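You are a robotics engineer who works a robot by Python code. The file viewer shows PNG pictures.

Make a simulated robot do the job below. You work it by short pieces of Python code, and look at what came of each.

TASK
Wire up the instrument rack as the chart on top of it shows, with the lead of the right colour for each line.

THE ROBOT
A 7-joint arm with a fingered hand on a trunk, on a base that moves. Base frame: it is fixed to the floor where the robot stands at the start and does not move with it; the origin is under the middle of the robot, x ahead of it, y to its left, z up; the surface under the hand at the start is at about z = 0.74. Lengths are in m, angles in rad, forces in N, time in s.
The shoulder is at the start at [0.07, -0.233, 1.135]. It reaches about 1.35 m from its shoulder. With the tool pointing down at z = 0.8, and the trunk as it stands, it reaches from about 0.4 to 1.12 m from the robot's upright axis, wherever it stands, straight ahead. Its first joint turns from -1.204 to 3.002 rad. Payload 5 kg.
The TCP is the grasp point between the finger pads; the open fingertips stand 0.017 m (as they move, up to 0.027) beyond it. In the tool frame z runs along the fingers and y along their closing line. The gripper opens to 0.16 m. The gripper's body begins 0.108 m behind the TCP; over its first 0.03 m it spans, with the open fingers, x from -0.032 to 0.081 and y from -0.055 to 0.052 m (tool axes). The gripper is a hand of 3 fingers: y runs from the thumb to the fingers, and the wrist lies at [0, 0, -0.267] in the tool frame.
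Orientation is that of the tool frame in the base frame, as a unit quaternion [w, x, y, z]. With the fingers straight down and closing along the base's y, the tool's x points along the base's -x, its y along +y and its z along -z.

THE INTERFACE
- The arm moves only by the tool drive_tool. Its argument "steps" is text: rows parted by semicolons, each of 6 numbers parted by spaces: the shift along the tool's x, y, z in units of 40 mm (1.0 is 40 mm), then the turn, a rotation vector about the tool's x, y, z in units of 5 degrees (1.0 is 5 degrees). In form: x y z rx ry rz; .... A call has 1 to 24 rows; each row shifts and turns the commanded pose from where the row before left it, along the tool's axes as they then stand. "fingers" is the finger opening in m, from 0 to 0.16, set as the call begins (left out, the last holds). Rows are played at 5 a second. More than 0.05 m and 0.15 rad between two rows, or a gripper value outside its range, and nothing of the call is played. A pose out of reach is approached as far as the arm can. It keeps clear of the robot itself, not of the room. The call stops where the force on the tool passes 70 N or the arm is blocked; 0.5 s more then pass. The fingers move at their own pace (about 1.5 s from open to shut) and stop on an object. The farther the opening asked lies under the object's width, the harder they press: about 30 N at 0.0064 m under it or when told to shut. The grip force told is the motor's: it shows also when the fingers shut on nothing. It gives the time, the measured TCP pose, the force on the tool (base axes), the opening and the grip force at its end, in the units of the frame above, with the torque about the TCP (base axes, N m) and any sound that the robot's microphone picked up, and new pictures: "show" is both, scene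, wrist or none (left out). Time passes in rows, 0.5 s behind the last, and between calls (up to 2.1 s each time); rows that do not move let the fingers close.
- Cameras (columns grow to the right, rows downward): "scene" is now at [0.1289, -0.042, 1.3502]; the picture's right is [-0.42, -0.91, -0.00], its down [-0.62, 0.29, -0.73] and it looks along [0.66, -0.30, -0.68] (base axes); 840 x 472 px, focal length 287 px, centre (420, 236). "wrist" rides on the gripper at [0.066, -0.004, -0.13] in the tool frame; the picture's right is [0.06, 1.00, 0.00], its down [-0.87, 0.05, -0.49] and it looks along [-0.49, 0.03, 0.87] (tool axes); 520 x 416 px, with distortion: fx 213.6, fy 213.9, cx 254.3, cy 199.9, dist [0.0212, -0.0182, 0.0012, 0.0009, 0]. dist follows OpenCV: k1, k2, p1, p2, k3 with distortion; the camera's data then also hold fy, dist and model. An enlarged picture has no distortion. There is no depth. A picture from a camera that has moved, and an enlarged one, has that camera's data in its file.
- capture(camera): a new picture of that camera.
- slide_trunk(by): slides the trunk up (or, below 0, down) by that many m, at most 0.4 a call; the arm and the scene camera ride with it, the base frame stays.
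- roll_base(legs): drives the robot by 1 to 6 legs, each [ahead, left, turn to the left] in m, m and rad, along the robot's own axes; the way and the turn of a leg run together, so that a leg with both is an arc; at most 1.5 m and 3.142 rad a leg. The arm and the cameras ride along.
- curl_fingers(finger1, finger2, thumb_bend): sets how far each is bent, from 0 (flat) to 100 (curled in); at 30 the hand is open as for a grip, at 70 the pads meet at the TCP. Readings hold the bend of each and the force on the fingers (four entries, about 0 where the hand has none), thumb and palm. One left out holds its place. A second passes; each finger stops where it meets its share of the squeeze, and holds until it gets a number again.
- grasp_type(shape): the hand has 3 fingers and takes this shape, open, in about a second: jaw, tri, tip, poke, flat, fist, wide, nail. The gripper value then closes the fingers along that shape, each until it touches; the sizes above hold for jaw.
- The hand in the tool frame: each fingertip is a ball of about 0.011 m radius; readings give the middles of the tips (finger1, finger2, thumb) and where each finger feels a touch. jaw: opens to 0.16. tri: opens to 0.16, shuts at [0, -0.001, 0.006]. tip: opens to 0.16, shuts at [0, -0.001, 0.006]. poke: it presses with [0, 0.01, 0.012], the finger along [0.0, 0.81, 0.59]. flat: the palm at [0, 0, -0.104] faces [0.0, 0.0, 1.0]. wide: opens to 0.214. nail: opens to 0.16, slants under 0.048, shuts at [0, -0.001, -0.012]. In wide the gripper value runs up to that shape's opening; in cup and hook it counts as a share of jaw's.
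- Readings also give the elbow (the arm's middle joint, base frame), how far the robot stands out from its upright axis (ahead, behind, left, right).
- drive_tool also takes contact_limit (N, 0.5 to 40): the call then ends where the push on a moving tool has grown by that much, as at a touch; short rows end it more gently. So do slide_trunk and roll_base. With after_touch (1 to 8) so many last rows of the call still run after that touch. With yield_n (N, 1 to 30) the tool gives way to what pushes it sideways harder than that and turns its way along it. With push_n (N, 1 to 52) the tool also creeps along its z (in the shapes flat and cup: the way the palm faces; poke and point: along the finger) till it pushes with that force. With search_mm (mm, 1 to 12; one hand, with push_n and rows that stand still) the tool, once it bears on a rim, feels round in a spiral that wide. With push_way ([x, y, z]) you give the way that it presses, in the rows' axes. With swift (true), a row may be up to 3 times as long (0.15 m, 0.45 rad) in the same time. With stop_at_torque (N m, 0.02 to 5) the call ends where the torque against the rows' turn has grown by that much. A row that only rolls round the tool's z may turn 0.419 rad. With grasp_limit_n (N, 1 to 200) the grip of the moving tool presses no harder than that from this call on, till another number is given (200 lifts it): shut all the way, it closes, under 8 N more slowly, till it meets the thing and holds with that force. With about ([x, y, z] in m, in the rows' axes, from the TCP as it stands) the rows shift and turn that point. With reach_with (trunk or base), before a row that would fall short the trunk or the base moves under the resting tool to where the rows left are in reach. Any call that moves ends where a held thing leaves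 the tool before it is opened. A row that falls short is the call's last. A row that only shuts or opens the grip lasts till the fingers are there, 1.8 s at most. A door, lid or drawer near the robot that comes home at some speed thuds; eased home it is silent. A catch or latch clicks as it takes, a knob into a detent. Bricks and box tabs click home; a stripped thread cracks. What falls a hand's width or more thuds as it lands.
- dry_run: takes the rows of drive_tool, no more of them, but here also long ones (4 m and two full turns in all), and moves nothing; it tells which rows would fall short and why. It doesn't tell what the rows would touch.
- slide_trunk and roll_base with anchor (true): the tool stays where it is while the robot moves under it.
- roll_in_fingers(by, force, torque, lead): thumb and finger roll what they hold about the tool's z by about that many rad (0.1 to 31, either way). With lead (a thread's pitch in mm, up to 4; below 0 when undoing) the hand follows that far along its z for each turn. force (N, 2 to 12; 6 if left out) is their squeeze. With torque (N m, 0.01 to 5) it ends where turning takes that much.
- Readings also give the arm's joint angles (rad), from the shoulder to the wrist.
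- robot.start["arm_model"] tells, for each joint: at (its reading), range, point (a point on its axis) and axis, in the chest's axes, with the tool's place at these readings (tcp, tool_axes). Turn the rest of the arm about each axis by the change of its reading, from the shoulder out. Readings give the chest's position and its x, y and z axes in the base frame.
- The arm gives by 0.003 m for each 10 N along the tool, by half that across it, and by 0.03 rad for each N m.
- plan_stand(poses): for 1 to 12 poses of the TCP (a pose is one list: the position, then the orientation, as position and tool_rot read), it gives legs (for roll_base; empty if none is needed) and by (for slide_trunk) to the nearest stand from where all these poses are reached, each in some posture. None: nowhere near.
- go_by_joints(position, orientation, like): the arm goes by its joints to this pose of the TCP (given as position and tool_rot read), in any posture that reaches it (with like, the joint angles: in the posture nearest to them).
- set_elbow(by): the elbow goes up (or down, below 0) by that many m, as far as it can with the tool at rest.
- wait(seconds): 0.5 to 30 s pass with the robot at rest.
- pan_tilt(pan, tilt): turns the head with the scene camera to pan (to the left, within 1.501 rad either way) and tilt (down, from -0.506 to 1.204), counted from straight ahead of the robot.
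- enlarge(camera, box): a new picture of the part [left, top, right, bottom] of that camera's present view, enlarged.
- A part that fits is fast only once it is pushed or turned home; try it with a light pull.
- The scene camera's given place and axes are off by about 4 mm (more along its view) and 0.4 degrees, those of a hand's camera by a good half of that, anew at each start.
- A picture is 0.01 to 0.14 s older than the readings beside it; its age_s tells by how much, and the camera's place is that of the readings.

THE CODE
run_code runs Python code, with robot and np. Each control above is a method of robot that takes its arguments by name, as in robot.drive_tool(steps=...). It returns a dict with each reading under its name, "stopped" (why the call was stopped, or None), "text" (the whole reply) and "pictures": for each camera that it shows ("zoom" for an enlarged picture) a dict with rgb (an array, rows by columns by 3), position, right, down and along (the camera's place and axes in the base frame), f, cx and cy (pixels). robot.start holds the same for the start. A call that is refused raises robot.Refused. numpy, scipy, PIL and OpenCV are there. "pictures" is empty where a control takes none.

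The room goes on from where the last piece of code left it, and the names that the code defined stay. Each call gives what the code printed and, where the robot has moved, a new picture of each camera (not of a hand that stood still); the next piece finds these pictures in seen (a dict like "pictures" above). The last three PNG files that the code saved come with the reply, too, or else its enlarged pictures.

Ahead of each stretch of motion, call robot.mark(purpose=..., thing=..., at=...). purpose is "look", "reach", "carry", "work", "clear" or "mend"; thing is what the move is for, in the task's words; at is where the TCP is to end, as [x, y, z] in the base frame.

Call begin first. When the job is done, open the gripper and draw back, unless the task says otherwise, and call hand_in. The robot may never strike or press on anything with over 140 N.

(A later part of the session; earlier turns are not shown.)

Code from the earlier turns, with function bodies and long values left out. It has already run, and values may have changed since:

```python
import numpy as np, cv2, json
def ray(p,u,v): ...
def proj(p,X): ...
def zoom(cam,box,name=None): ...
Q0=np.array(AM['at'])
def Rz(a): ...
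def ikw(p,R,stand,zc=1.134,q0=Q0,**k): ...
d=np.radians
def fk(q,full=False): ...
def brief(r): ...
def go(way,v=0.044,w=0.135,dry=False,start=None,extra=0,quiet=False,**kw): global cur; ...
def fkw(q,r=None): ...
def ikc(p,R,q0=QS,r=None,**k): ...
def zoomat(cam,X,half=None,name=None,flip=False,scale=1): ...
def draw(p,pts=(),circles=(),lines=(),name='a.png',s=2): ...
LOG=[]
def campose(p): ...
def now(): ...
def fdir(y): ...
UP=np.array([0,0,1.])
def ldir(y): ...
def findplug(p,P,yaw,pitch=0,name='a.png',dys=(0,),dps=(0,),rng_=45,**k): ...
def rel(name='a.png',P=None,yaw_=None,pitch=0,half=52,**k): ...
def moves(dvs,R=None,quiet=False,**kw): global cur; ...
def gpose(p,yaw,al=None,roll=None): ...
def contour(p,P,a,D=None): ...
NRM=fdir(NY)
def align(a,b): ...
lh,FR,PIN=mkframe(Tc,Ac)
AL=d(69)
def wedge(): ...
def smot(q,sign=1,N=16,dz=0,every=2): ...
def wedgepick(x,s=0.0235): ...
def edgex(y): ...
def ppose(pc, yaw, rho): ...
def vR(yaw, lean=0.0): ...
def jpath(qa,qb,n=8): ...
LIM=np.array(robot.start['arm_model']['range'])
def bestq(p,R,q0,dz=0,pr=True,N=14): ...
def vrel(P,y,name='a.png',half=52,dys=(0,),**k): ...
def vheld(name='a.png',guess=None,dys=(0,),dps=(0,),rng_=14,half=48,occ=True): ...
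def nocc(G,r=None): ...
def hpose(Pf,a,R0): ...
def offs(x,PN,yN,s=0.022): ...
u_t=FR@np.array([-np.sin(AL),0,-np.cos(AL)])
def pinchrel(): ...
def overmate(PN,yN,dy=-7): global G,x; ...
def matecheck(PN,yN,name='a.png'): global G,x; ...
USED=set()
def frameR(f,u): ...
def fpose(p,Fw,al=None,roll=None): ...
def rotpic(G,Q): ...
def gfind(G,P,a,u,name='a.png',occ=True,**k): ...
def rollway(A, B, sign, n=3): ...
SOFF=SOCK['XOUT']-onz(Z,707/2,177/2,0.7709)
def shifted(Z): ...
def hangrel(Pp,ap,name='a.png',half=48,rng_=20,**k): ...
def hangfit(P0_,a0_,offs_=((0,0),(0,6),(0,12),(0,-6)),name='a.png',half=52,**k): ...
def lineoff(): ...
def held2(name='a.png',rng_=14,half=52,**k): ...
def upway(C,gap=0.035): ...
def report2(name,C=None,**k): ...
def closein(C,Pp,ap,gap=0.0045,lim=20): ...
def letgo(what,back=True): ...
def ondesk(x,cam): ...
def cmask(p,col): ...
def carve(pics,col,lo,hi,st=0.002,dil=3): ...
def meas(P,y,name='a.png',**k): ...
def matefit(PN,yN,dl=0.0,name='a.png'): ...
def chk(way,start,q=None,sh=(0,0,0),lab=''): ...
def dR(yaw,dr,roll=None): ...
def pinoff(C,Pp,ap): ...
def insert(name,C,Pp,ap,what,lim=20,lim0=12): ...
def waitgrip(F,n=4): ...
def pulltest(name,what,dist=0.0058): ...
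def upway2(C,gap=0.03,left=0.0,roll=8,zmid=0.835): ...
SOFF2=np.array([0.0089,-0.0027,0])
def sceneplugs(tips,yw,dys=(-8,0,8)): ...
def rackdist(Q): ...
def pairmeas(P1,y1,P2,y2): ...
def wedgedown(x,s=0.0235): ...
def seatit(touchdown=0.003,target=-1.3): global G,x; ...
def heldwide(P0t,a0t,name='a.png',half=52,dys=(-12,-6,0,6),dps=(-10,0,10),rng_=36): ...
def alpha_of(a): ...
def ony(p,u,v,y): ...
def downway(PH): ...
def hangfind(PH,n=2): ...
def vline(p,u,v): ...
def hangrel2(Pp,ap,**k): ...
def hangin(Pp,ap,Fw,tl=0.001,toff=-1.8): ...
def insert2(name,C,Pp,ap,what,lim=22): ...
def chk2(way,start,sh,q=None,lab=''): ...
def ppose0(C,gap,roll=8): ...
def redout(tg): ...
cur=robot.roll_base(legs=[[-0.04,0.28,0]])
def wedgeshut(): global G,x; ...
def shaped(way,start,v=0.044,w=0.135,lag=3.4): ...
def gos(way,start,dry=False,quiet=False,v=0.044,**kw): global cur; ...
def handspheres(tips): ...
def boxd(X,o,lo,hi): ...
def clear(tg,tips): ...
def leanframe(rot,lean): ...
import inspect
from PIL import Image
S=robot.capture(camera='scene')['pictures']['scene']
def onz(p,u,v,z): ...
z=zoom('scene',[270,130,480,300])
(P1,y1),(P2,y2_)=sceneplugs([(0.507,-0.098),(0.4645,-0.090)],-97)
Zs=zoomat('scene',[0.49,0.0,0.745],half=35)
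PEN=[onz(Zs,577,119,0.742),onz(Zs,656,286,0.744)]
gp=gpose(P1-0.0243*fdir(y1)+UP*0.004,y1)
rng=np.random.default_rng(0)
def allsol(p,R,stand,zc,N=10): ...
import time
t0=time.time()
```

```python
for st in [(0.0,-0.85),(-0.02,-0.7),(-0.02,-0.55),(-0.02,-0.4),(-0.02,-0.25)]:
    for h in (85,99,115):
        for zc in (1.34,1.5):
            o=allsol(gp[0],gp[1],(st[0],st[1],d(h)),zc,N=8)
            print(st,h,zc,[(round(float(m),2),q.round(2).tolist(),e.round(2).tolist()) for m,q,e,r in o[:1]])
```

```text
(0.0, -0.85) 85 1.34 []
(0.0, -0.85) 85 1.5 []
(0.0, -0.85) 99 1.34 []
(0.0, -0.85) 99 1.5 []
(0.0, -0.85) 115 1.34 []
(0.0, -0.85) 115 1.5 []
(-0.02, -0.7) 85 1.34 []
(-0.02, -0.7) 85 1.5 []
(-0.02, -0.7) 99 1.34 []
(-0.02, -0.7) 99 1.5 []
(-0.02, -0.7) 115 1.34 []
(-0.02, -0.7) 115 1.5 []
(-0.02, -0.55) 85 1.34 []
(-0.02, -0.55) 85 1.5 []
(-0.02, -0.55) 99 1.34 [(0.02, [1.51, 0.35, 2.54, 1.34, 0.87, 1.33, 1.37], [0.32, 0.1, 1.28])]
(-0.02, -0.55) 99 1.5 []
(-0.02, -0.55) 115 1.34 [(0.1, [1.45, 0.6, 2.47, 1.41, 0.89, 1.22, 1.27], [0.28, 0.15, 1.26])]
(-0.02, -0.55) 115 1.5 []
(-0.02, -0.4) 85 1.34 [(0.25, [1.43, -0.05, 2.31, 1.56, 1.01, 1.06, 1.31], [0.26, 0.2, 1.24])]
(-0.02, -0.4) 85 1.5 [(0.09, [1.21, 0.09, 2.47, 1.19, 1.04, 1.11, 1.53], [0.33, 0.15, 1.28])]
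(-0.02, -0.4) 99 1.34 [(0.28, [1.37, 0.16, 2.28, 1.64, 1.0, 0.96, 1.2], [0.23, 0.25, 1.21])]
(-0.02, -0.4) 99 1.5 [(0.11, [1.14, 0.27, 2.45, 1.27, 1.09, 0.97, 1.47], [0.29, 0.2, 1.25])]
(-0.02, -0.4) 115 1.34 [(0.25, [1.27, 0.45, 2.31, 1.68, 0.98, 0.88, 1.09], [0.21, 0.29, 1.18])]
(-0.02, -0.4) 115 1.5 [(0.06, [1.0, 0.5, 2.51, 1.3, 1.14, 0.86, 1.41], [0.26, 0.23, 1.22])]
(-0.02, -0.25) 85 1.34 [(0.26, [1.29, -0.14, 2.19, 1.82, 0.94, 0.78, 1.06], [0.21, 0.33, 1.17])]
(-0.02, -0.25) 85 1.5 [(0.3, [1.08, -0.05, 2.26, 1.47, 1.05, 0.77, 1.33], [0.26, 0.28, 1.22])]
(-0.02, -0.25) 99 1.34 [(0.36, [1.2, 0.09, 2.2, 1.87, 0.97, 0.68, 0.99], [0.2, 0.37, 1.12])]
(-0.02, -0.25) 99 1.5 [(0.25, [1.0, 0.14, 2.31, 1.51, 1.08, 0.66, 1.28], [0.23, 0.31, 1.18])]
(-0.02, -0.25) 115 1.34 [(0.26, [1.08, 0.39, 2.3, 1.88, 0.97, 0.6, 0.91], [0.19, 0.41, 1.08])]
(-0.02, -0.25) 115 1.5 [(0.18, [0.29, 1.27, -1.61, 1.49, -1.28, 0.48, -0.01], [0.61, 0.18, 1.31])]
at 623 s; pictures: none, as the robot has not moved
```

```python
b0=np.array(cur['robot x, y, heading']);ST=np.array([-0.04,-0.28]);SH=np.r_[b0[:2]-ST,0]
WR=np.array([0,0,-0.267])
def wpose(w,yaw,dr=0,roll=None):
    R=dR(yaw,dr,roll);return np.array(w,float)-R@WR,R
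hov=gpose(P1-0.058*fdir(y1)+0.030*UP+0.003*ldir(y1),y1)
trav=(hov[0]+SH+UP*0.13,hov[1])
PR=now();w0=PR[0]+PR[1]@WR-0.09*NRM+0.075*UP;w1=trav[0]+trav[1]@WR;print(w0,w1,trav[0])
way=[(PR[0]-0.02*NRM+0.022*UP,PR[1]),(PR[0]-0.09*NRM+0.075*UP,PR[1])]
for t,yw in ((0.25,45),(0.5,-2),(0.75,-50)):way.append(wpose(w0+(w1-w0)*t,yw))
way.append(trav)
Q=chk2(way,PR,(0,0,0));print(rackdist(Q))
for q in Q[::3]:print(q.round(2),fkw(q)[0].round(2),fkw(q)[2][3].round(2))
go(way,start=PR,dry=True)
up=[(gp[0]+UP*0.2,gp[1]),(gp[0]+UP*0.48,dR(np.degrees(y1),-10))]
Q2=chk2([hov,gp],(trav[0]-SH,trav[1]),SH,q=Q[-1]);Q3=chk2(up,gp,SH,q=Q2[-1])
for q in list(Q2[::3])+list(Q3[::3]):print(q.round(2),(fkw(q)[0]-SH).round(2),(fkw(q)[2][3]-SH).round(2))
```

```text
[ 1.093  -0.837   1.1461] [ 0.9315 -0.8774  1.0108] [ 0.902  -1.1248  0.9147]
 short 0.568 elbow r 0.53 margins [0.   0.92 1.57 0.13 0.   0.   0.  ] end [ 0.47  0.85 -0.8   2.39  0.12 -2.01  3.  ]
(np.float64(0.292), 9)
[ 0.06  0.63  0.85  1.61 -1.01 -0.54  2.01] [ 1.11 -0.52  0.98] [ 0.9  -1.16  0.9 ]
[-0.05  0.61  0.99  1.84 -1.11 -0.63  2.19] [ 1.11 -0.61  1.03] [ 0.9  -1.21  0.89]
[-0.07  0.52  0.97  1.89 -0.64 -0.92  1.92] [ 1.2  -0.65  1.02] [ 0.86 -1.23  0.86]
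[-0.26  0.6   0.7   1.93  0.28 -1.11  1.6 ] [ 1.24 -0.71  1.01] [ 0.9 -1.3  0.9]
[-0.87  1.28  0.33  1.88  1.47 -1.6   1.7 ] [ 1.26 -0.81  0.99] [ 1.11 -1.27  1.21]
[-1.15  1.24  0.64  1.94  0.68 -1.93  2.59] [ 1.25 -0.91  0.98] [ 1.11 -1.32  1.24]
[-0.96  1.13  0.56  2.01  0.41 -2.01  2.9 ] [ 1.21 -0.93  0.95] [ 1.09 -1.35  1.18]
[-0.69  1.09  0.38  2.07  0.33 -2.01  3.  ] [ 1.13 -0.87  0.93] [ 1.08 -1.32  1.12]
[-0.21  1.15 -0.14  2.17  0.37 -2.01  3.  ] [ 0.96 -0.75  0.93] [ 1.06 -1.2   1.1 ]
[ 0.47  0.85 -0.8   2.39  0.12 -2.01  3.  ] [ 0.56 -0.68  0.98] [ 0.92 -1.01  1.  ]
28 rows: every row is in reach
fingertips at the last pose, as now bent (base frame): [[0.907, -1.133, 0.927], [0.881, -1.128, 0.906], [0.91, -1.128, 0.91]]
 short 0.250 elbow r 0.79 margins [1.54 1.12 0.06 0.62 0.   1.47 2.94] end [ 1.42  1.23 -2.51  1.76 -1.47  0.54  0.06]
 short 0.368 elbow r 0.65 margins [0.04 1.02 0.   0.01 0.   0.8  2.47] end [ 2.77  0.75 -2.57  2.51 -1.47  1.21 -0.53]
[ 0.73  1.45 -1.13  1.89 -1.47  0.5   0.03] [0.39 0.17 0.84] [ 0.72 -0.01  1.27]
[ 1.35  1.26 -2.35  1.74 -1.47  0.51  0.03] [ 0.51 -0.03  0.74] [0.68 0.09 1.27]
[ 1.53  1.25 -2.57  1.81 -1.47  0.54  0.07] [ 0.51 -0.05  0.77] [0.67 0.1  1.3 ]
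[ 2.04  1.45 -2.57  2.01 -1.47  0.57  0.07] [0.42 0.08 0.87] [0.72 0.   1.35]
[ 2.47  1.55 -2.56  2.15 -1.47  0.81 -0.03] [0.32 0.16 1.04] [ 0.73 -0.04  1.34]
[ 2.9   0.84 -2.57  2.49 -1.47  1.2  -0.53] [0.27 0.05 1.28] [0.57 0.01 1.71]
at 623 s; pictures: scene, wrist
```

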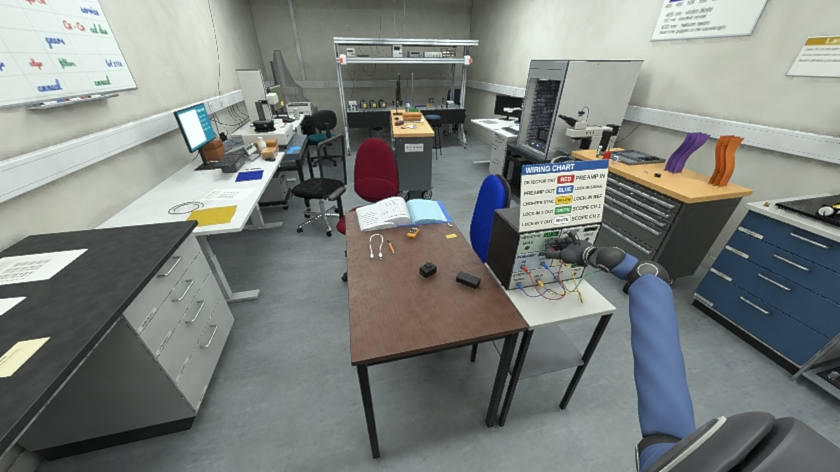

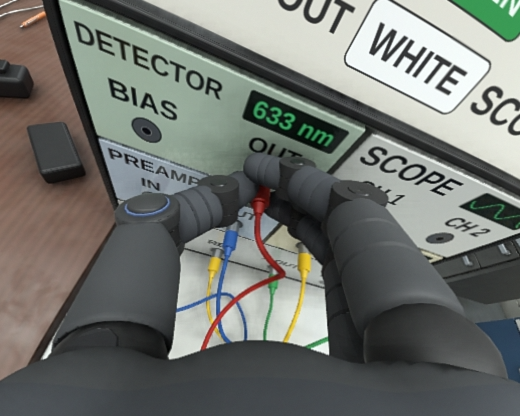

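```python
qa=chk2(way[:2],PR,(0,0,0))[-1]
qg,e1_,e2_=ikc(gp[0]+SH,gp[1],np.array([1.25,0.1,2.2,1.85,0.97,0.72,1.02]),it=100,mid=0.02);print(qg.round(2),e1_,e2_)
Q2=chk2([hov,(trav[0]-SH,trav[1])],gp,SH,q=qg);qt=Q2[-1]
Q3=chk2(up,gp,SH,q=qg)
for q in list(Q3[::2]):print(q.round(2),(fkw(q)[0]-SH).round(2),(fkw(q)[2][3]-SH).round(2))
print()
for t in np.linspace(0,1,11):
    q=qa+(qt-qa)*t;p,R,js=fkw(q);print(q.round(2),p.round(2),R[:,2].round(2),R[:,0].round(2),'el',js[3].round(2),'wr',js[5].round(2))
```

```text
short 0.000 elbow r 0.59 margins [1.13 1.03 1.58 0.74 0.29 1.46 0.81] end [-0.03  0.65  0.98  1.78 -1.17 -0.54  2.19]
[1.24 0.11 2.2  1.82 0.97 0.74 1.01] 1.010470010366873e-05 2.057602660657359e-05
 short 0.000 elbow r 0.67 margins [1.57 0.44 0.38 0.51 0.46 1.15 1.98] end [1.39 0.04 1.97 2.   1.01 0.85 0.83]
 short 0.000 elbow r 0.66 margins [1.54 0.33 0.4  0.25 0.48 0.84 2.02] end [ 1.39 -0.07  1.39  2.26  0.85  1.17  0.12]
[1.26 0.1  2.16 1.87 0.98 0.74 0.98] [ 0.52 -0.07  0.78] [0.19 0.35 1.15]
[1.33 0.05 2.04 2.   0.99 0.77 0.85] [ 0.52 -0.07  0.87] [0.16 0.37 1.19]
[1.39 0.01 1.9  2.12 0.99 0.82 0.71] [ 0.52 -0.07  0.96] [0.14 0.37 1.22]
[ 1.42 -0.02  1.76  2.18  0.97  0.93  0.57] [ 0.52 -0.07  1.04] [0.12 0.38 1.24]
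[ 1.42 -0.05  1.6   2.23  0.93  1.05  0.39] [ 0.52 -0.07  1.13] [0.11 0.37 1.25]
[ 1.4  -0.07  1.43  2.26  0.87  1.15  0.18] [ 0.52 -0.07  1.22] [0.1  0.37 1.24]

[-0.03  0.65  0.98  1.78 -1.17 -0.54  2.19] [ 1.11 -0.59  1.03] [ 0.06  0.91 -0.42] [-0.28  0.42  0.87] el [ 0.92 -1.2   0.91] wr [ 1.09 -0.84  1.15]
[ 0.12  0.59  1.08  1.8  -0.96 -0.4   2.05] [ 1.16 -0.58  1.2 ] [ 0.14  0.99 -0.  ] [-0.25  0.04  0.97] el [ 0.88 -1.15  0.89] wr [ 1.12 -0.85  1.2 ]
[ 0.26  0.53  1.18  1.82 -0.74 -0.26  1.92] [ 1.22 -0.64  1.33] [0.3  0.87 0.39] [-0.28 -0.31  0.91] el [ 0.85 -1.09  0.89] wr [ 1.14 -0.88  1.23]
[ 0.4   0.47  1.28  1.84 -0.52 -0.12  1.78] [ 1.29 -0.76  1.42] [0.48 0.58 0.66] [-0.39 -0.53  0.75] el [ 0.81 -1.03  0.89] wr [ 1.16 -0.91  1.24]
[ 0.54  0.41  1.38  1.87 -0.3   0.02  1.65] [ 1.34 -0.9   1.43] [0.63 0.18 0.75] [-0.54 -0.6   0.59] el [ 0.77 -0.97  0.91] wr [ 1.18 -0.95  1.23]
[ 0.68  0.35  1.48  1.89 -0.08  0.16  1.51] [ 1.36 -1.04  1.37] [ 0.71 -0.23  0.67] [-0.66 -0.53  0.53] el [ 0.73 -0.91  0.94] wr [ 1.17 -0.98  1.2 ]
[0.83 0.28 1.58 1.91 0.14 0.3  1.38] [ 1.34 -1.15  1.27] [ 0.69 -0.57  0.44] [-0.7  -0.4   0.59] el [ 0.69 -0.85  0.98] wr [ 1.16 -0.99  1.15]
[0.97 0.22 1.68 1.94 0.35 0.44 1.24] [ 1.27 -1.21  1.14] [ 0.57 -0.81  0.15] [-0.61 -0.29  0.74] el [ 0.65 -0.81  1.03] wr [ 1.12 -0.99  1.1 ]
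[1.11 0.16 1.78 1.96 0.57 0.57 1.11] [ 1.17 -1.21  1.02] [ 0.36 -0.92 -0.12] [-0.36 -0.25  0.9 ] el [ 0.61 -0.77  1.09] wr [ 1.07 -0.97  1.05]
[1.25 0.1  1.87 1.98 0.79 0.71 0.97] [ 1.04 -1.18  0.94] [ 0.12 -0.95 -0.3 ] [ 0.   -0.3   0.95] el [ 0.57 -0.73  1.15] wr [ 1.01 -0.93  1.02]
[1.39 0.04 1.97 2.   1.01 0.85 0.83] [ 0.9  -1.12  0.91] [-0.11 -0.93 -0.36] [ 0.4  -0.37  0.84] el [ 0.53 -0.72  1.22] wr [ 0.93 -0.88  1.01]
at 623 s; pictures: none, as the robot has not moved
```

```python
def sweep(qa,qt,A,B,yaws,drs,wl):
    out=[];Qs=[]
    for t,yw,dr,w in zip(np.linspace(0,1,len(yaws)+2)[1:-1],yaws,drs,wl):
        p,R=wpose(w,yw,dr);q,e1,e2=ikc(p,R,qa+(qt-qa)*t,it=60,mid=0.0);out.append((p,R));Qs.append(q)
        print(p.round(2),q.round(2),'%.3f'%e1,fkw(q)[2][3].round(2))
    return out
mids=sweep(qa,qt,None,None,[58,22,-20,-60],[-16,-24,-20,-9],[(1.11,-0.875,1.12),(1.11,-0.91,1.09),(1.08,-0.925,1.06),(1.02,-0.91,1.03)])
way=way[:2]+mids+[trav]
Q=chk2(way,PR,(0,0,0));print(rackdist(Q))
for q in Q[::3]:print(q.round(2),fkw(q)[0].round(2),fkw(q)[2][3].round(2))
full=way+[(p+SH,R) for p,R in [hov,gp]+up]
go(full,start=PR,dry=True)
```

```text
[ 1.25 -0.65  1.1 ] [ 0.07  0.42  1.1   1.83 -0.54 -0.64  1.55] 0.000 [ 0.81 -1.17  0.84]
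[ 1.36 -0.81  1.1 ] [ 0.37  0.21  1.26  1.87  0.1  -0.53  0.77] 0.000 [ 0.68 -1.04  0.84]
[ 1.33 -1.02  1.05] [ 0.74  0.09  1.49  1.91  0.46 -0.06  0.25] 0.000 [ 0.59 -0.88  0.93]
[ 1.15 -1.14  0.97] [1.05 0.03 1.69 1.95 0.73 0.48 0.3 ] 0.000 [ 0.54 -0.78  1.05]
 short 0.000 elbow r 0.45 margins [1.11 0.38 0.88 0.55 0.   1.29 0.82] end [ 1.11 -0.02  1.68  1.97  1.47  0.72  0.94]
(np.float64(0.293), 9)
[ 0.06  0.63  0.85  1.61 -1.01 -0.54  2.01] [ 1.11 -0.52  0.98] [ 0.9  -1.16  0.9 ]
[-0.04  0.6   1.01  1.85 -1.08 -0.6   2.13] [ 1.12 -0.61  1.05] [ 0.89 -1.21  0.89]
[-0.    0.49  1.06  1.84 -0.61 -0.65  1.71] [ 1.23 -0.64  1.09] [ 0.84 -1.2   0.86]
[ 0.02  0.4   1.04  1.85 -0.06 -0.65  1.32] [ 1.32 -0.72  1.1 ] [ 0.8  -1.2   0.83]
[ 0.07  0.34  1.01  1.87  0.47 -0.58  0.96] [ 1.36 -0.83  1.1 ] [ 0.76 -1.18  0.82]
[ 0.16  0.28  1.    1.9   0.91 -0.43  0.63] [ 1.35 -0.95  1.08] [ 0.72 -1.13  0.82]
[ 0.28  0.25  1.04  1.85  1.21 -0.19  0.49] [ 1.31 -1.05  1.04] [ 0.7  -1.08  0.83]
[0.38 0.18 1.08 1.88 1.46 0.04 0.46] [ 1.21 -1.12  1.  ] [ 0.66 -1.03  0.84]
[0.68 0.06 1.3  1.89 1.47 0.39 0.57] [ 1.09 -1.14  0.96] [ 0.57 -0.9   0.91]
[ 0.97 -0.01  1.55  1.93  1.47  0.64  0.81] [ 0.96 -1.13  0.93] [ 0.52 -0.8   1.02]
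46 rows: every row is in reach
fingertips at the last pose, as now bent (base frame): [[0.9, -1.165, 1.252], [0.874, -1.163, 1.231], [0.903, -1.163, 1.234]]
at 623 s; pictures: scene, wrist
```

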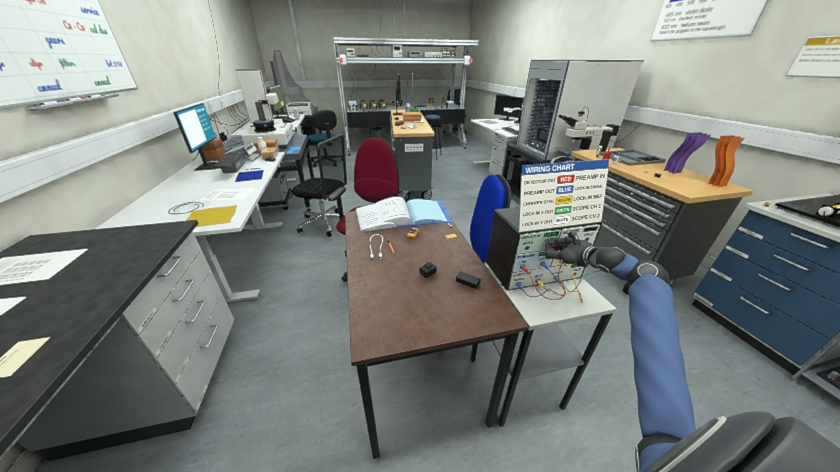

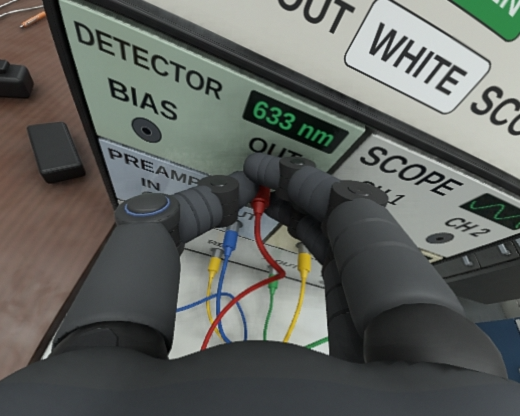

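```python
letgo('second plug of the red lead',back=False)
PR=now();way=[(PR[0]-0.02*NRM+0.022*UP,PR[1]),(PR[0]-0.09*NRM+0.075*UP,PR[1])]+mids+[trav]
robot.mark(purpose='reach',thing='plug of the white lead',at=list(trav[0]))
go(way,start=PR)
print(cur['elbow'],cur['stands out'],cur['chest position'])
Zs=zoomat('scene',[1.17,-0.54,0.85],half=62,name='a.png',scale=2)
```

```text
t 631.1 stop None p [ 0.9037 -1.1247  0.9185] F [0.1, 0.0, 0.3] T [0.02, 0.02, -0.03] w 0.0255 ff 0.0
  q [1.133, -0.017, 1.705, 1.979, 1.424, 0.73, 0.911] tips [[0.0147, 0.0231, 0.0065], [-0.0155, 0.0223, 0.0075], [0.0, -0.0252, 0.005]] bend [64.0, 64.0, 63.0] fforce [0.0, 0.1, 0.0, 0.1, 0.0, 0.1]
   ["joints allow a turn about the tool's z of: [2.094, -3.84]"]
  err [0.0017 0.0001 0.0038] [-0.17  0.47  0.2 ]
[0.502, -0.7624, 1.0946] [0.678, 0.28, 0.28, 0.729] [0.3377, -1.3651, 1.3369]
at 631 s; pictures: scene, wrist, a.png
```

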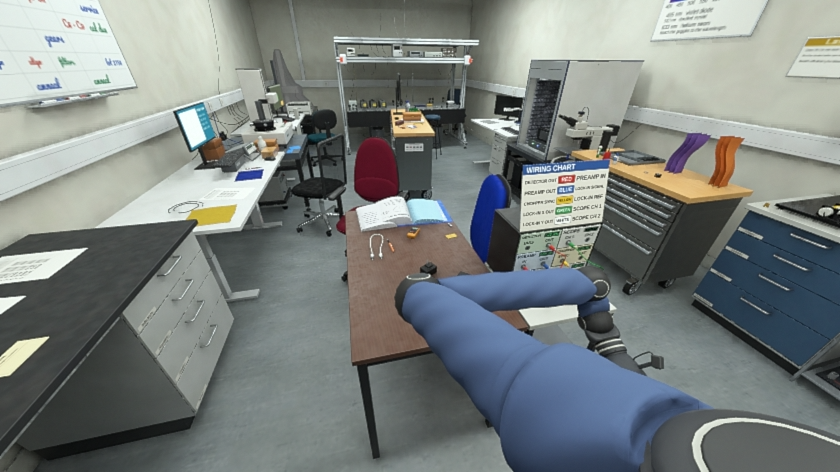

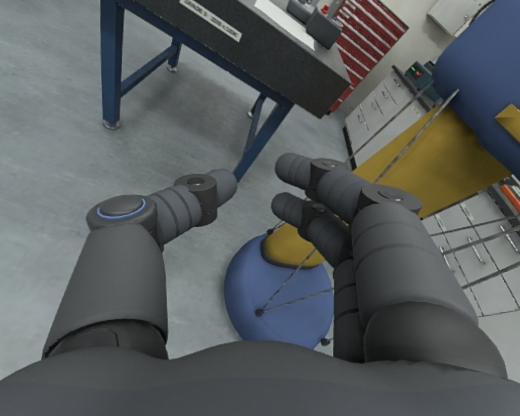

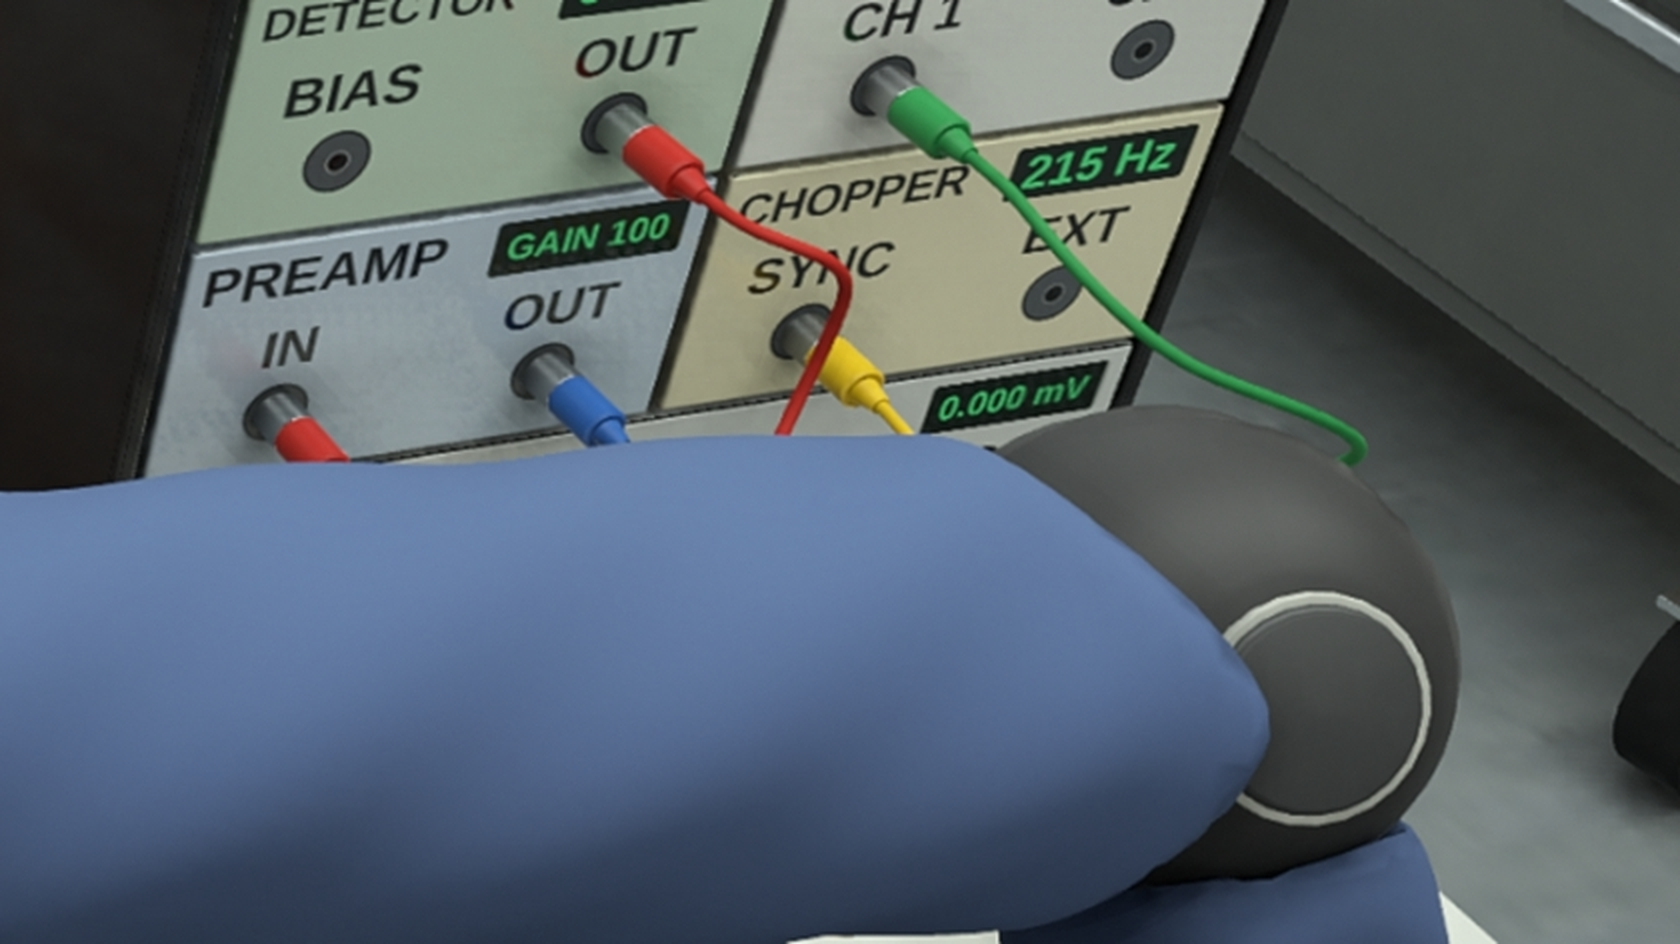

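```python
def legs_to(pts):
    b=np.array(cur['robot x, y, heading']);p=b[:2].copy();L=[]
    for t in pts:
        v=Rz(-b[2])[:2,:2]@(np.array(t)-p);L.append([round(float(v[0]),3),round(float(v[1]),3),0.0]);p=np.array(t,float)
    return L
L=legs_to([(-0.04,-0.76),ST]);print(L)
robot.mark(purpose='reach',thing='plug of the white lead',at=list(trav[0]-SH))
cur=robot.roll_base(legs=L);brief(cur);print(cur['robot x, y, heading'],cur['elbow'],cur['chest position'])
```

```text
[[0.661, 0.275, 0.0], [0.474, -0.074, 0.0]]
t 638.7 stop None p [ 0.5241 -0.0425  0.9169] F [0.8, 0.1, -1.2] T [0.01, 0.02, -0.03] w 0.0255 ff 0.0
  q [1.131, -0.017, 1.705, 1.981, 1.422, 0.728, 0.909] tips [[0.0147, 0.0231, 0.0065], [-0.0155, 0.0223, 0.0075], [0.0, -0.0252, 0.005]] bend [64.0, 64.0, 63.0] fforce [0.1, 0.0, 0.0, 0.0, 0.1, 0.0]
[-0.0442, -0.2985, 1.735] [0.1233, 0.3181, 1.0929] [-0.036, -0.2889, 1.3373]
at 639 s; pictures: scene, wrist
```

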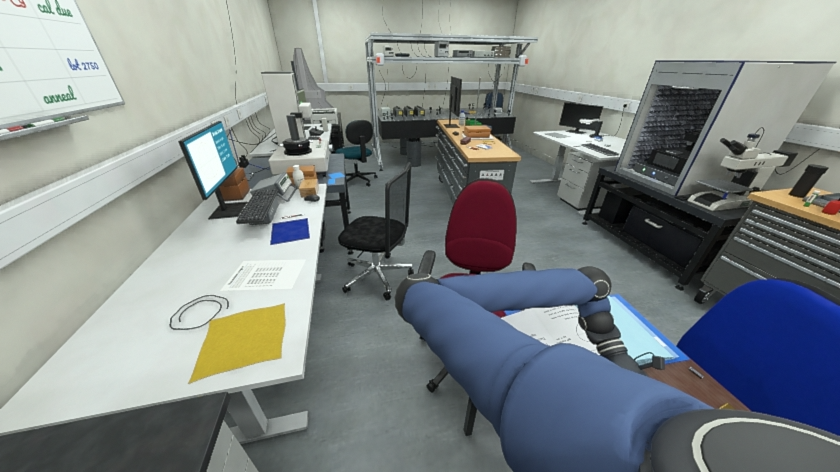

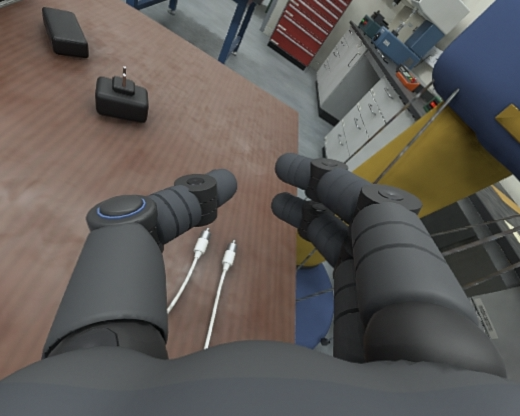

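```python
G=zoomat('wrist',(P1+P2)/2-0.018*fdir(y1),half=44)
res=[]
for P,y in ((P1,y1),(P2,y2_)):
    x,q=findplug(G,P,y,0,flat=True,name=None,dys=(-4,0,4),rng_=60);o=np.array(G['position']);c=x[:3]-0.018*fdir(x[3]);c2=o+(c-o)*(0.7462-o[2])/(c[2]-o[2])
    print(x[:3],np.degrees(x[3]),q,'on desk',c2+0.018*fdir(x[3]),'scene',P);res.append(x)
draw(G,lines=[cc for x in res for n,cc in contour(G,x[:3],fdir(x[3]))],name='a.png')
def segd(X,A,B):
    t=np.clip((X-A)@(B-A)/((B-A)@(B-A)),0,1);return np.linalg.norm(X-A-t*(B-A))
tp=np.array([[0.015,0.0175,0.0069],[-0.0147,0.0175,0.0077],[0,-0.0185,0.005]])
dS=SOFF2-SOFF;print(dS)
for c,r,n in handspheres(tp):
    X=gp[0]+gp[1]@c
    if n=='f2':print(n,X.round(3),'desk %.1f pen %.1f'%((X[2]-r-0.739)*1e3,(segd(X,PEN[0]+dS*[1,1,0],PEN[1]+dS*[1,1,0])-r-0.0055)*1e3))
```

```text
[ 0.515  -0.0937  0.7462] -96.12198538183408 (4.27, 0.02, 158) on desk [ 0.515  -0.0937  0.7462] scene [ 0.5159 -0.094   0.7462]
[ 0.4731 -0.0881  0.7467] -97.65406183868653 (4.29, 0.02, 159) on desk [ 0.4729 -0.0883  0.7462] scene [ 0.474  -0.0876  0.7462]
[-0.003  -0.0055  0.    ]
f2 [ 0.539 -0.071  0.749] desk -5.3 pen 15.3
f2 [ 0.544 -0.064  0.75 ] desk -4.7 pen 10.0
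f2 [ 0.549 -0.057  0.75 ] desk -4.0 pen 4.8
f2 [ 0.554 -0.05   0.751] desk -3.4 pen -0.1
f2 [ 0.554 -0.05   0.751] desk -3.4 pen -0.1
f2 [ 0.559 -0.043  0.752] desk -2.4 pen -3.9
f2 [ 0.563 -0.036  0.753] desk -1.4 pen -7.1
f2 [ 0.568 -0.029  0.754] desk -0.4 pen -9.1
f2 [ 0.568 -0.029  0.754] desk -0.4 pen -9.1
f2 [ 0.569 -0.007  0.763] desk 8.5 pen -0.9
f2 [0.571 0.015 0.772] desk 17.4 pen 8.1
f2 [0.573 0.037 0.781] desk 26.4 pen 17.4
at 639 s; pictures: a.png
```

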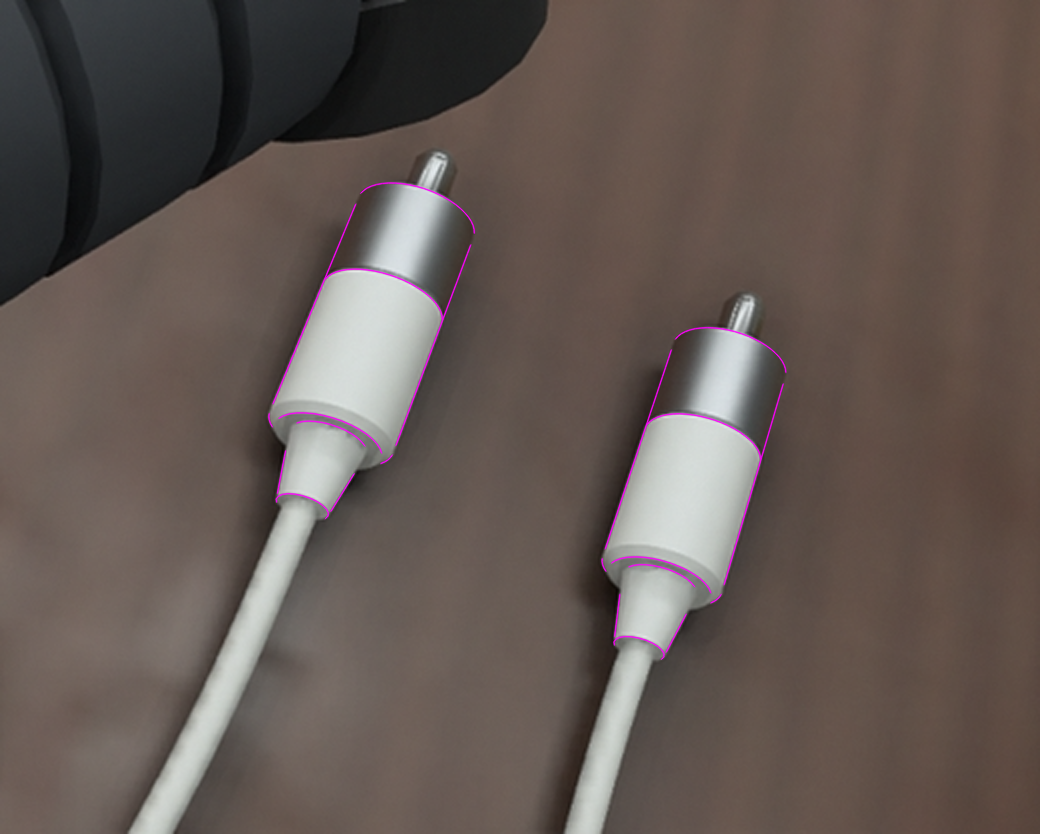

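```python
P1=np.r_[res[0][:2],0.7462];y1=res[0][3];P2=np.r_[res[1][:2],0.7462];y2_=res[1][3]
W=robot.capture(camera='wrist')['pictures']['wrist'];PRn=campose(W)
z=zoom('wrist',[30,140,280,340]);Image.fromarray(z['rgb']).save('a.png');Zt=z
print(z['rgb'].shape,cur['fingertips'],cur['bend'])
z2=zoom('wrist',[0,240,220,416]);Image.fromarray(z2['rgb']).save('b.png')
for p in PEN:print(proj(W,p+dS))
```

```text
(417, 520, 3) [[0.0147, 0.0231, 0.0065], [-0.0155, 0.0223, 0.0075], [0.0, -0.0252, 0.005]] [64.0, 64.0, 63.0]
[ 99.7764 387.6724]
[155.78   237.9038]
at 639 s; pictures: a.png, b.png
```

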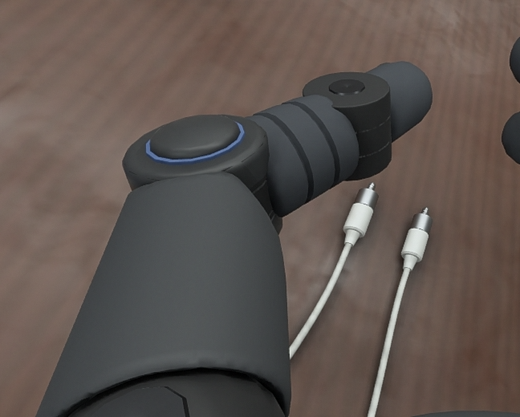

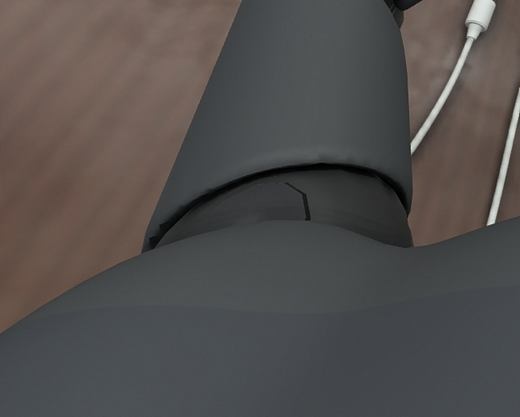

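```python
def tray(p,u,v):
    o,dd=ray(p,u,v);P0,R0=PRn;return R0.T@(o-P0),R0.T@dd
for n,(u,v) in dict(distal=(346,88),mid=(196,139),midL=(123,160),midR=(268,140),disL=(303,90),disR=(390,92)).items():
    o,dd=tray(Zt,u,v);print(n,[(o+dd*(x_-o[0])/dd[0]).round(4) for x_ in (0.010,0.0125,0.015)])
print(FR.round(3))
```

```text
distal [array([ 0.01  , -0.0362, -0.0121]), array([ 0.0125, -0.0347, -0.0174]), array([ 0.015 , -0.0333, -0.0227])]
mid [array([ 0.01  , -0.0628, -0.0438]), array([ 0.0125, -0.0602, -0.0476]), array([ 0.015 , -0.0575, -0.0515])]
midL [array([ 0.01  , -0.0728, -0.0533]), array([ 0.0125, -0.0697, -0.0567]), array([ 0.015 , -0.0667, -0.0602])]
midR [array([ 0.01  , -0.0469, -0.0426]), array([ 0.0125, -0.045 , -0.0465]), array([ 0.015 , -0.0431, -0.0504])]
disL [array([ 0.01  , -0.0477, -0.0151]), array([ 0.0125, -0.0458, -0.0202]), array([ 0.015 , -0.0438, -0.0253])]
disR [array([ 0.01  , -0.0231, -0.0132]), array([ 0.0125, -0.0223, -0.0184]), array([ 0.015 , -0.0214, -0.0236])]
[[-0.863  0.504  0.02 ]
 [-0.505 -0.863 -0.034]
 [ 0.    -0.04   0.999]]
at 639 s; pictures: none, as the robot has not moved
```

```python
def thumbclear(tg,ty=-0.0185):
    pts=[np.array([0,ty,0.005]),np.array([0,ty-0.0115,-0.0165]),np.array([0,-0.0555,-0.048]),np.array([0,-0.042,-0.105])];rs=[0.011,0.012,0.0135,0.014];A,B=PEN[0]+dS+UP*0.002,PEN[1]+dS;m=9;md=[]
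    for i in range(3):
        for s_ in np.linspace(0,1,8):
            X=tg[0]+tg[1]@(pts[i]+(pts[i+1]-pts[i])*s_);m=min(m,segd(X,A,B)-rs[i]-(rs[i+1]-rs[i])*s_-0.0055)
    # rim of the middle joint's drum
    mr=9
    for a_ in np.linspace(0,6.28,24):
        for h_ in (-0.0135,0,0.0135):
            X=tg[0]+tg[1]@(pts[2]+[h_,0.013*np.cos(a_),0.013*np.sin(a_)]);mr=min(mr,segd(X,A,B)-0.0055)
    return 'pen %.1f (drum %.1f) desk'%(m*1e3,mr*1e3),[round(float(((tg[0]+tg[1]@p)[2]-r-0.739)*1e3),1) for p,r in zip(pts,rs)]
for al in (69,62,60,58,56):
    for dy in (0,-4):
        tg=gpose(P1-0.0243*fdir(y1)+0.0008*ldir(y1)+UP*0.004,y1+d(dy),al=d(al))
        f2=tg[0]+tg[1]@[-0.0147,0.0175,0.0077];f1=tg[0]+tg[1]@[0.015,0.003,0.003]
        print(al,dy,thumbclear(tg),'f2 desk %.1f'%((f2[2]-0.75)*1e3),'f1 s %.1f'%((P1-f1)@fdir(y1)*1e3))
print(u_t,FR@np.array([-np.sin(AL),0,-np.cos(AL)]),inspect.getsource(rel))
```

```text
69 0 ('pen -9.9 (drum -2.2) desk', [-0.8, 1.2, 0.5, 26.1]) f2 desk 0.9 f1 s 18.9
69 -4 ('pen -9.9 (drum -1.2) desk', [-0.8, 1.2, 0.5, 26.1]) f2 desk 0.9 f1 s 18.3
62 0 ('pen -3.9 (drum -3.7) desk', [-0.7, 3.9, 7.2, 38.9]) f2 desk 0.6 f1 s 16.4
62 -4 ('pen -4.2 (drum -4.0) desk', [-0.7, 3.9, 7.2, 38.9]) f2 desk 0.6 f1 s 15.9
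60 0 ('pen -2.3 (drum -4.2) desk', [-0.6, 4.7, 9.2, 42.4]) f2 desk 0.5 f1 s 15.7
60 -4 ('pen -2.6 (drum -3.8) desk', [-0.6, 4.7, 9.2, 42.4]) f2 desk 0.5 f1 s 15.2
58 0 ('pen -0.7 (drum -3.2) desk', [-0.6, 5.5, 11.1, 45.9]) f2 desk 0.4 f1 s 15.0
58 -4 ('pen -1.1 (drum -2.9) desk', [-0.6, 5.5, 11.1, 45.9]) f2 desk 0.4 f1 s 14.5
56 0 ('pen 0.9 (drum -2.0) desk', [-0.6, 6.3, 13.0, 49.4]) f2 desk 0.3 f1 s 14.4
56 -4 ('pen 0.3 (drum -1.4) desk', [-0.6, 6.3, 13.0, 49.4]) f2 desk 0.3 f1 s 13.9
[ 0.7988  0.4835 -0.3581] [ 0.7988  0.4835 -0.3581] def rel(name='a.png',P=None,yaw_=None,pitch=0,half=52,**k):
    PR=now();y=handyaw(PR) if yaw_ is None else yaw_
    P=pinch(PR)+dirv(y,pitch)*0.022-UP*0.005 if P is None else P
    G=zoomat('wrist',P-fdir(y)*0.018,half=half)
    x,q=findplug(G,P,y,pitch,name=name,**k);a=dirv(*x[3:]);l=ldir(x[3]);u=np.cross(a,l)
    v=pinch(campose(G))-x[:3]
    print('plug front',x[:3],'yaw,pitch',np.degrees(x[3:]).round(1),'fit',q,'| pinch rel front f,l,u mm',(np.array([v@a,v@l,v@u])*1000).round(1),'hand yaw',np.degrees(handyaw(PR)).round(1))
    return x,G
at 639 s; pictures: none, as the robot has not moved
```

```python
def setAL(a):
    global AL,u_t
    AL=d(a);u_t=FR@np.array([-np.sin(AL),0,-np.cos(AL)])
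setAL(55);THING='plug of the white lead'
gp=gpose(P1-0.0243*fdir(y1)+0.0008*ldir(y1)+UP*0.004,y1);print(thumbclear(gp))
hov=gpose(P1-0.050*fdir(y1)+0.034*UP+0.002*ldir(y1),y1)
PR=now();up=[(gp[0]+UP*0.2+[-0.04,0,0],dR(np.degrees(y1),-10)),(gp[0]+UP*0.48+[-0.04,0,0],dR(np.degrees(y1),-24))]
Q=chk2([hov,gp],PR,(0,0,0));print(Q[-1].round(2),fkw(Q[-1])[2][3].round(2));Q=chk2(up,gp,(0,0,0),q=Q[-1])
go([hov,gp]+up,start=PR,dry=True)
robot.mark(purpose='reach',thing=THING,at=list(hov[0]))
go([hov],start=PR,v=0.034,extra=1,fingers=0.013)
x,G,xN=pairmeas(P1,y1,P2,y2_)
```

```text
('pen 1.7 (drum -1.2) desk', [-0.5, 6.6, 13.9, 51.1])
 short 0.000 elbow r 0.61 margins [1.84 0.39 0.67 0.56 0.05 1.33 2.01] end [ 1.05 -0.    1.89  1.92  1.34  0.36  0.99]
[ 1.05 -0.    1.89  1.92  1.34  0.36  0.99] [0.13 0.3  1.05]
 short 0.000 elbow r 0.61 margins [1.77 0.31 0.69 0.22 0.08 0.86 2.04] end [ 1.17 -0.06  1.16  2.3   1.22  1.15  0.18]
16 rows: every row is in reach
fingertips at the last pose, as now bent (base frame): [[0.467, -0.078, 1.26], [0.454, -0.073, 1.234], [0.504, -0.074, 1.226]]
t 640.1 stop None p [ 0.5268 -0.0436  0.7885] F [-1.1, -0.1, 0.5] T [0.04, -0.02, 0.02] w 0.0129 ff 0.1
  q [1.225, 0.042, 1.981, 1.95, 1.176, 0.483, 0.942] tips [[0.015, 0.0162, 0.0067], [-0.0146, 0.016, 0.0059], [-0.0002, -0.0181, 0.0049]] bend [67.0, 67.0, 67.0] fforce [0.0, 0.0, 0.0, 0.1, 0.1, 0.0]
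   ["joints allow a turn about the tool's z of: [2.094, -3.84]"]
  err [ 0.0008  0.0003 -0.0006] [-0.36  0.06 -0.35]
plug front [ 0.5156 -0.094   0.7464] yaw,pitch [-96.1   0. ] fit (3.02, 0.02, 115) | pinch rel front f,l,u mm [-50.3   1.3  34.3] hand yaw -96.3
mate [ 0.4734 -0.0887  0.7464] -97.6 vs guess [-0.2 -0.3 -0. ] 0.04 35
at 640 s; pictures: scene, wrist, a.png, b.png
```

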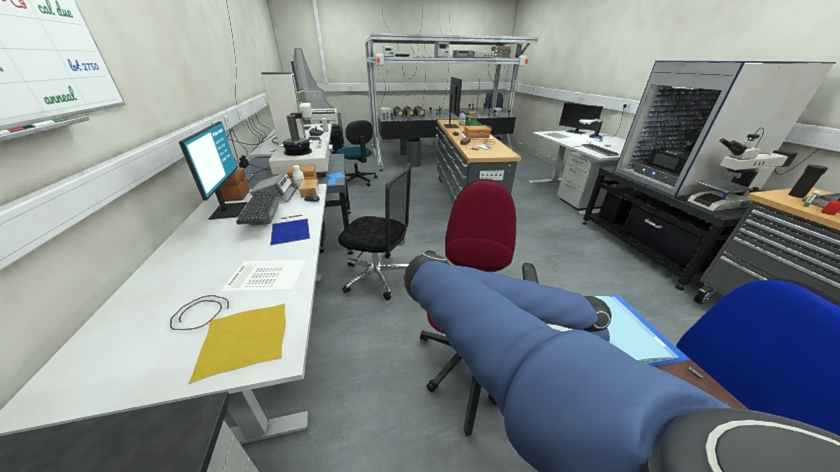

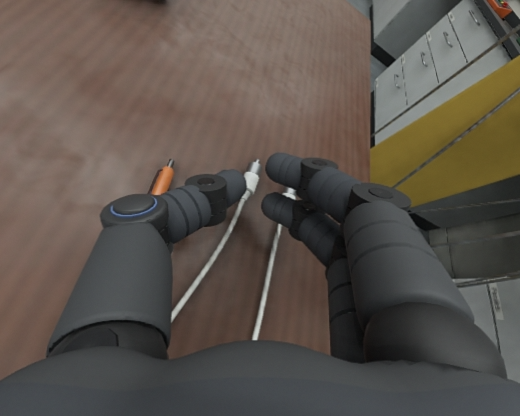

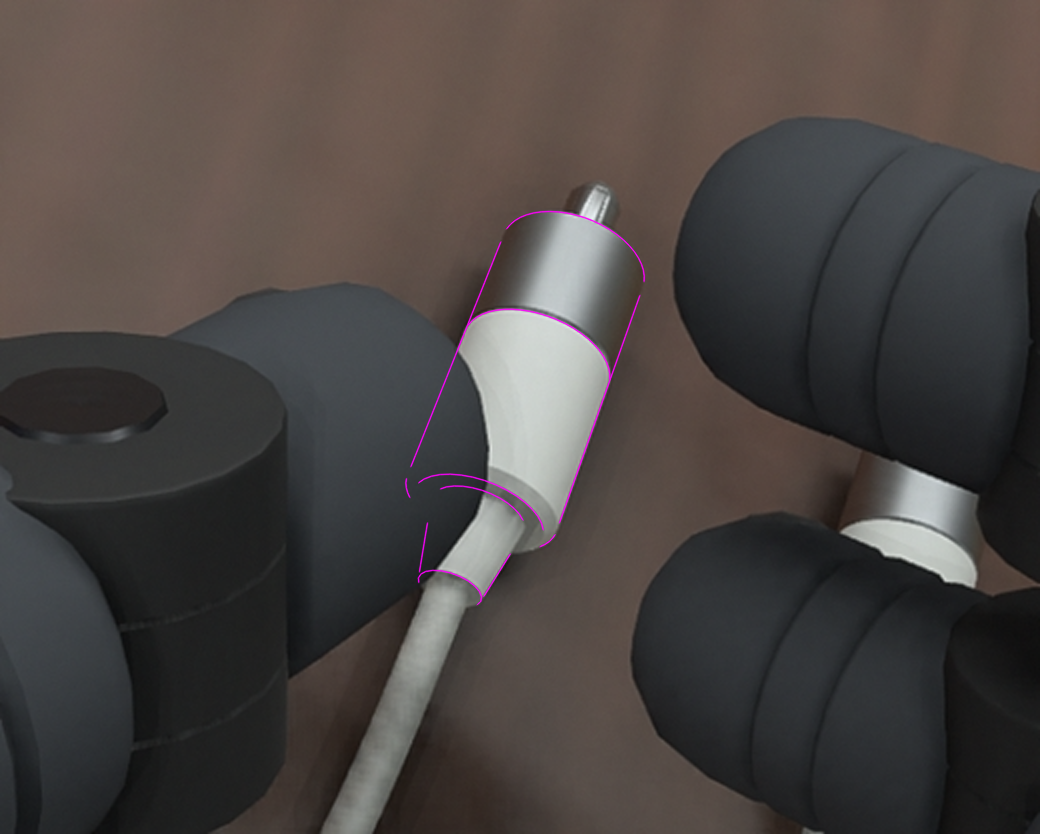

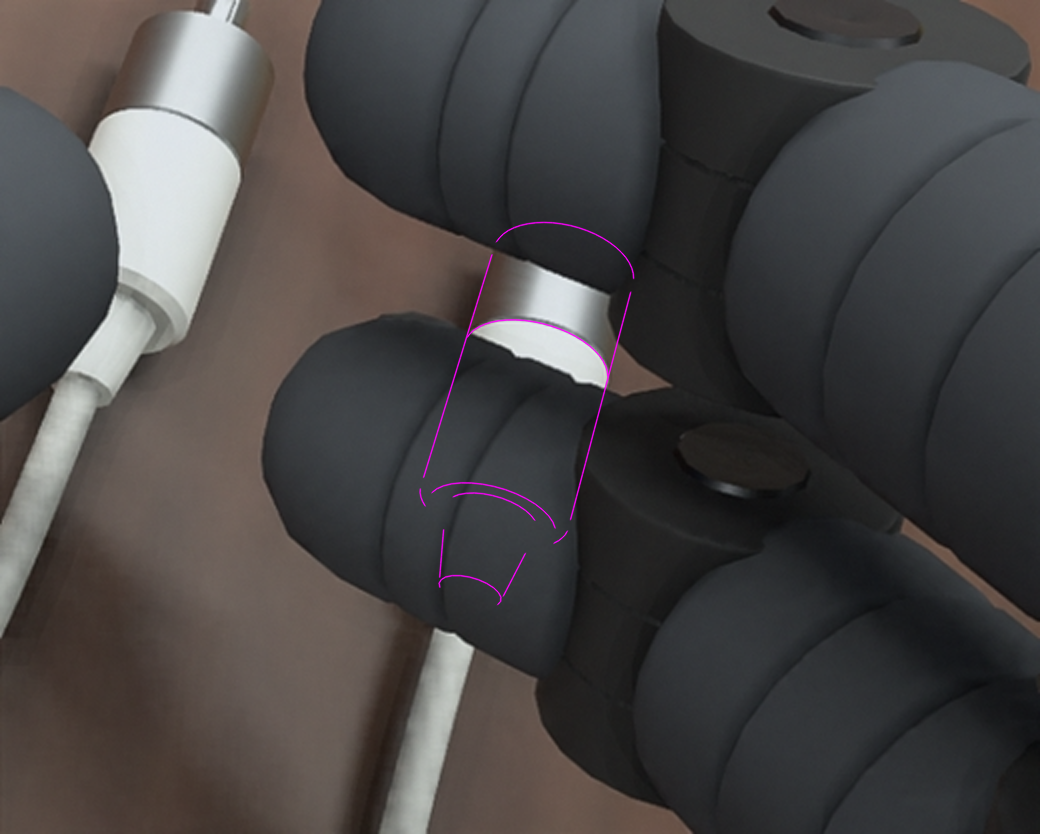

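```python
W=robot.capture(camera='wrist')['pictures']['wrist']
print('pen end',onz(W,171,161,0.744),PEN[1]+dS)
PN=xN[:3].copy();yN=xN[3]
x,G=wedgedown(x,s=0.0243);brief(cur)
```

```text
pen end [ 0.5867 -0.0668  0.744 ] [ 0.5743 -0.0675  0.744 ]
plug front [ 0.5158 -0.0938  0.7457] yaw,pitch [-96.2   0. ] fit (3.93, 0.02, 150) | pinch rel front f,l,u mm [-24.4   1.7  10. ] hand yaw -95.9
[None, None, None] [-0.2, 0.0, 0.6]
stopped in row 3: the force on the tool changed by as much as was asked; the commanded pose now lies on the row's line, as far along as the tool got [-0.6, 0.8, -0.1] [None, None, None]
plug front [ 0.5166 -0.0932  0.7461] yaw,pitch [-96.2   0. ] fit (3.8, 0.03, 146) | pinch rel front f,l,u mm [-24.3   0.8   9. ] hand yaw -95.8
t 642.6 stop stopped in row 3: the force on the tool changed by as much as was asked; the commanded pose now lies on the row's line, as far along as the tool got p [ 0.5244 -0.0696  0.7643] F [-0.6, 0.8, -0.1] T [-0.03, -0.02, -0.03] w 0.0129 ff 0.1
  q [1.182, 0.038, 2.014, 1.957, 1.154, 0.417, 0.932] tips [[0.0149, 0.0179, 0.0055], [-0.0146, 0.016, 0.0059], [-0.0002, -0.0181, 0.0049]] bend [67.0, 67.0, 67.0] fforce [0.0, 0.0, 0.0, 0.1, 0.1, 0.1]
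   ["joints allow a turn about the tool's z of: [2.094, -4.014]", "stopped in row 3: the force on the tool changed by as much as was asked; the commanded pose now lies on the row's line, as far along as the tool got"]
at 643 s; pictures: scene, wrist, a.png
```

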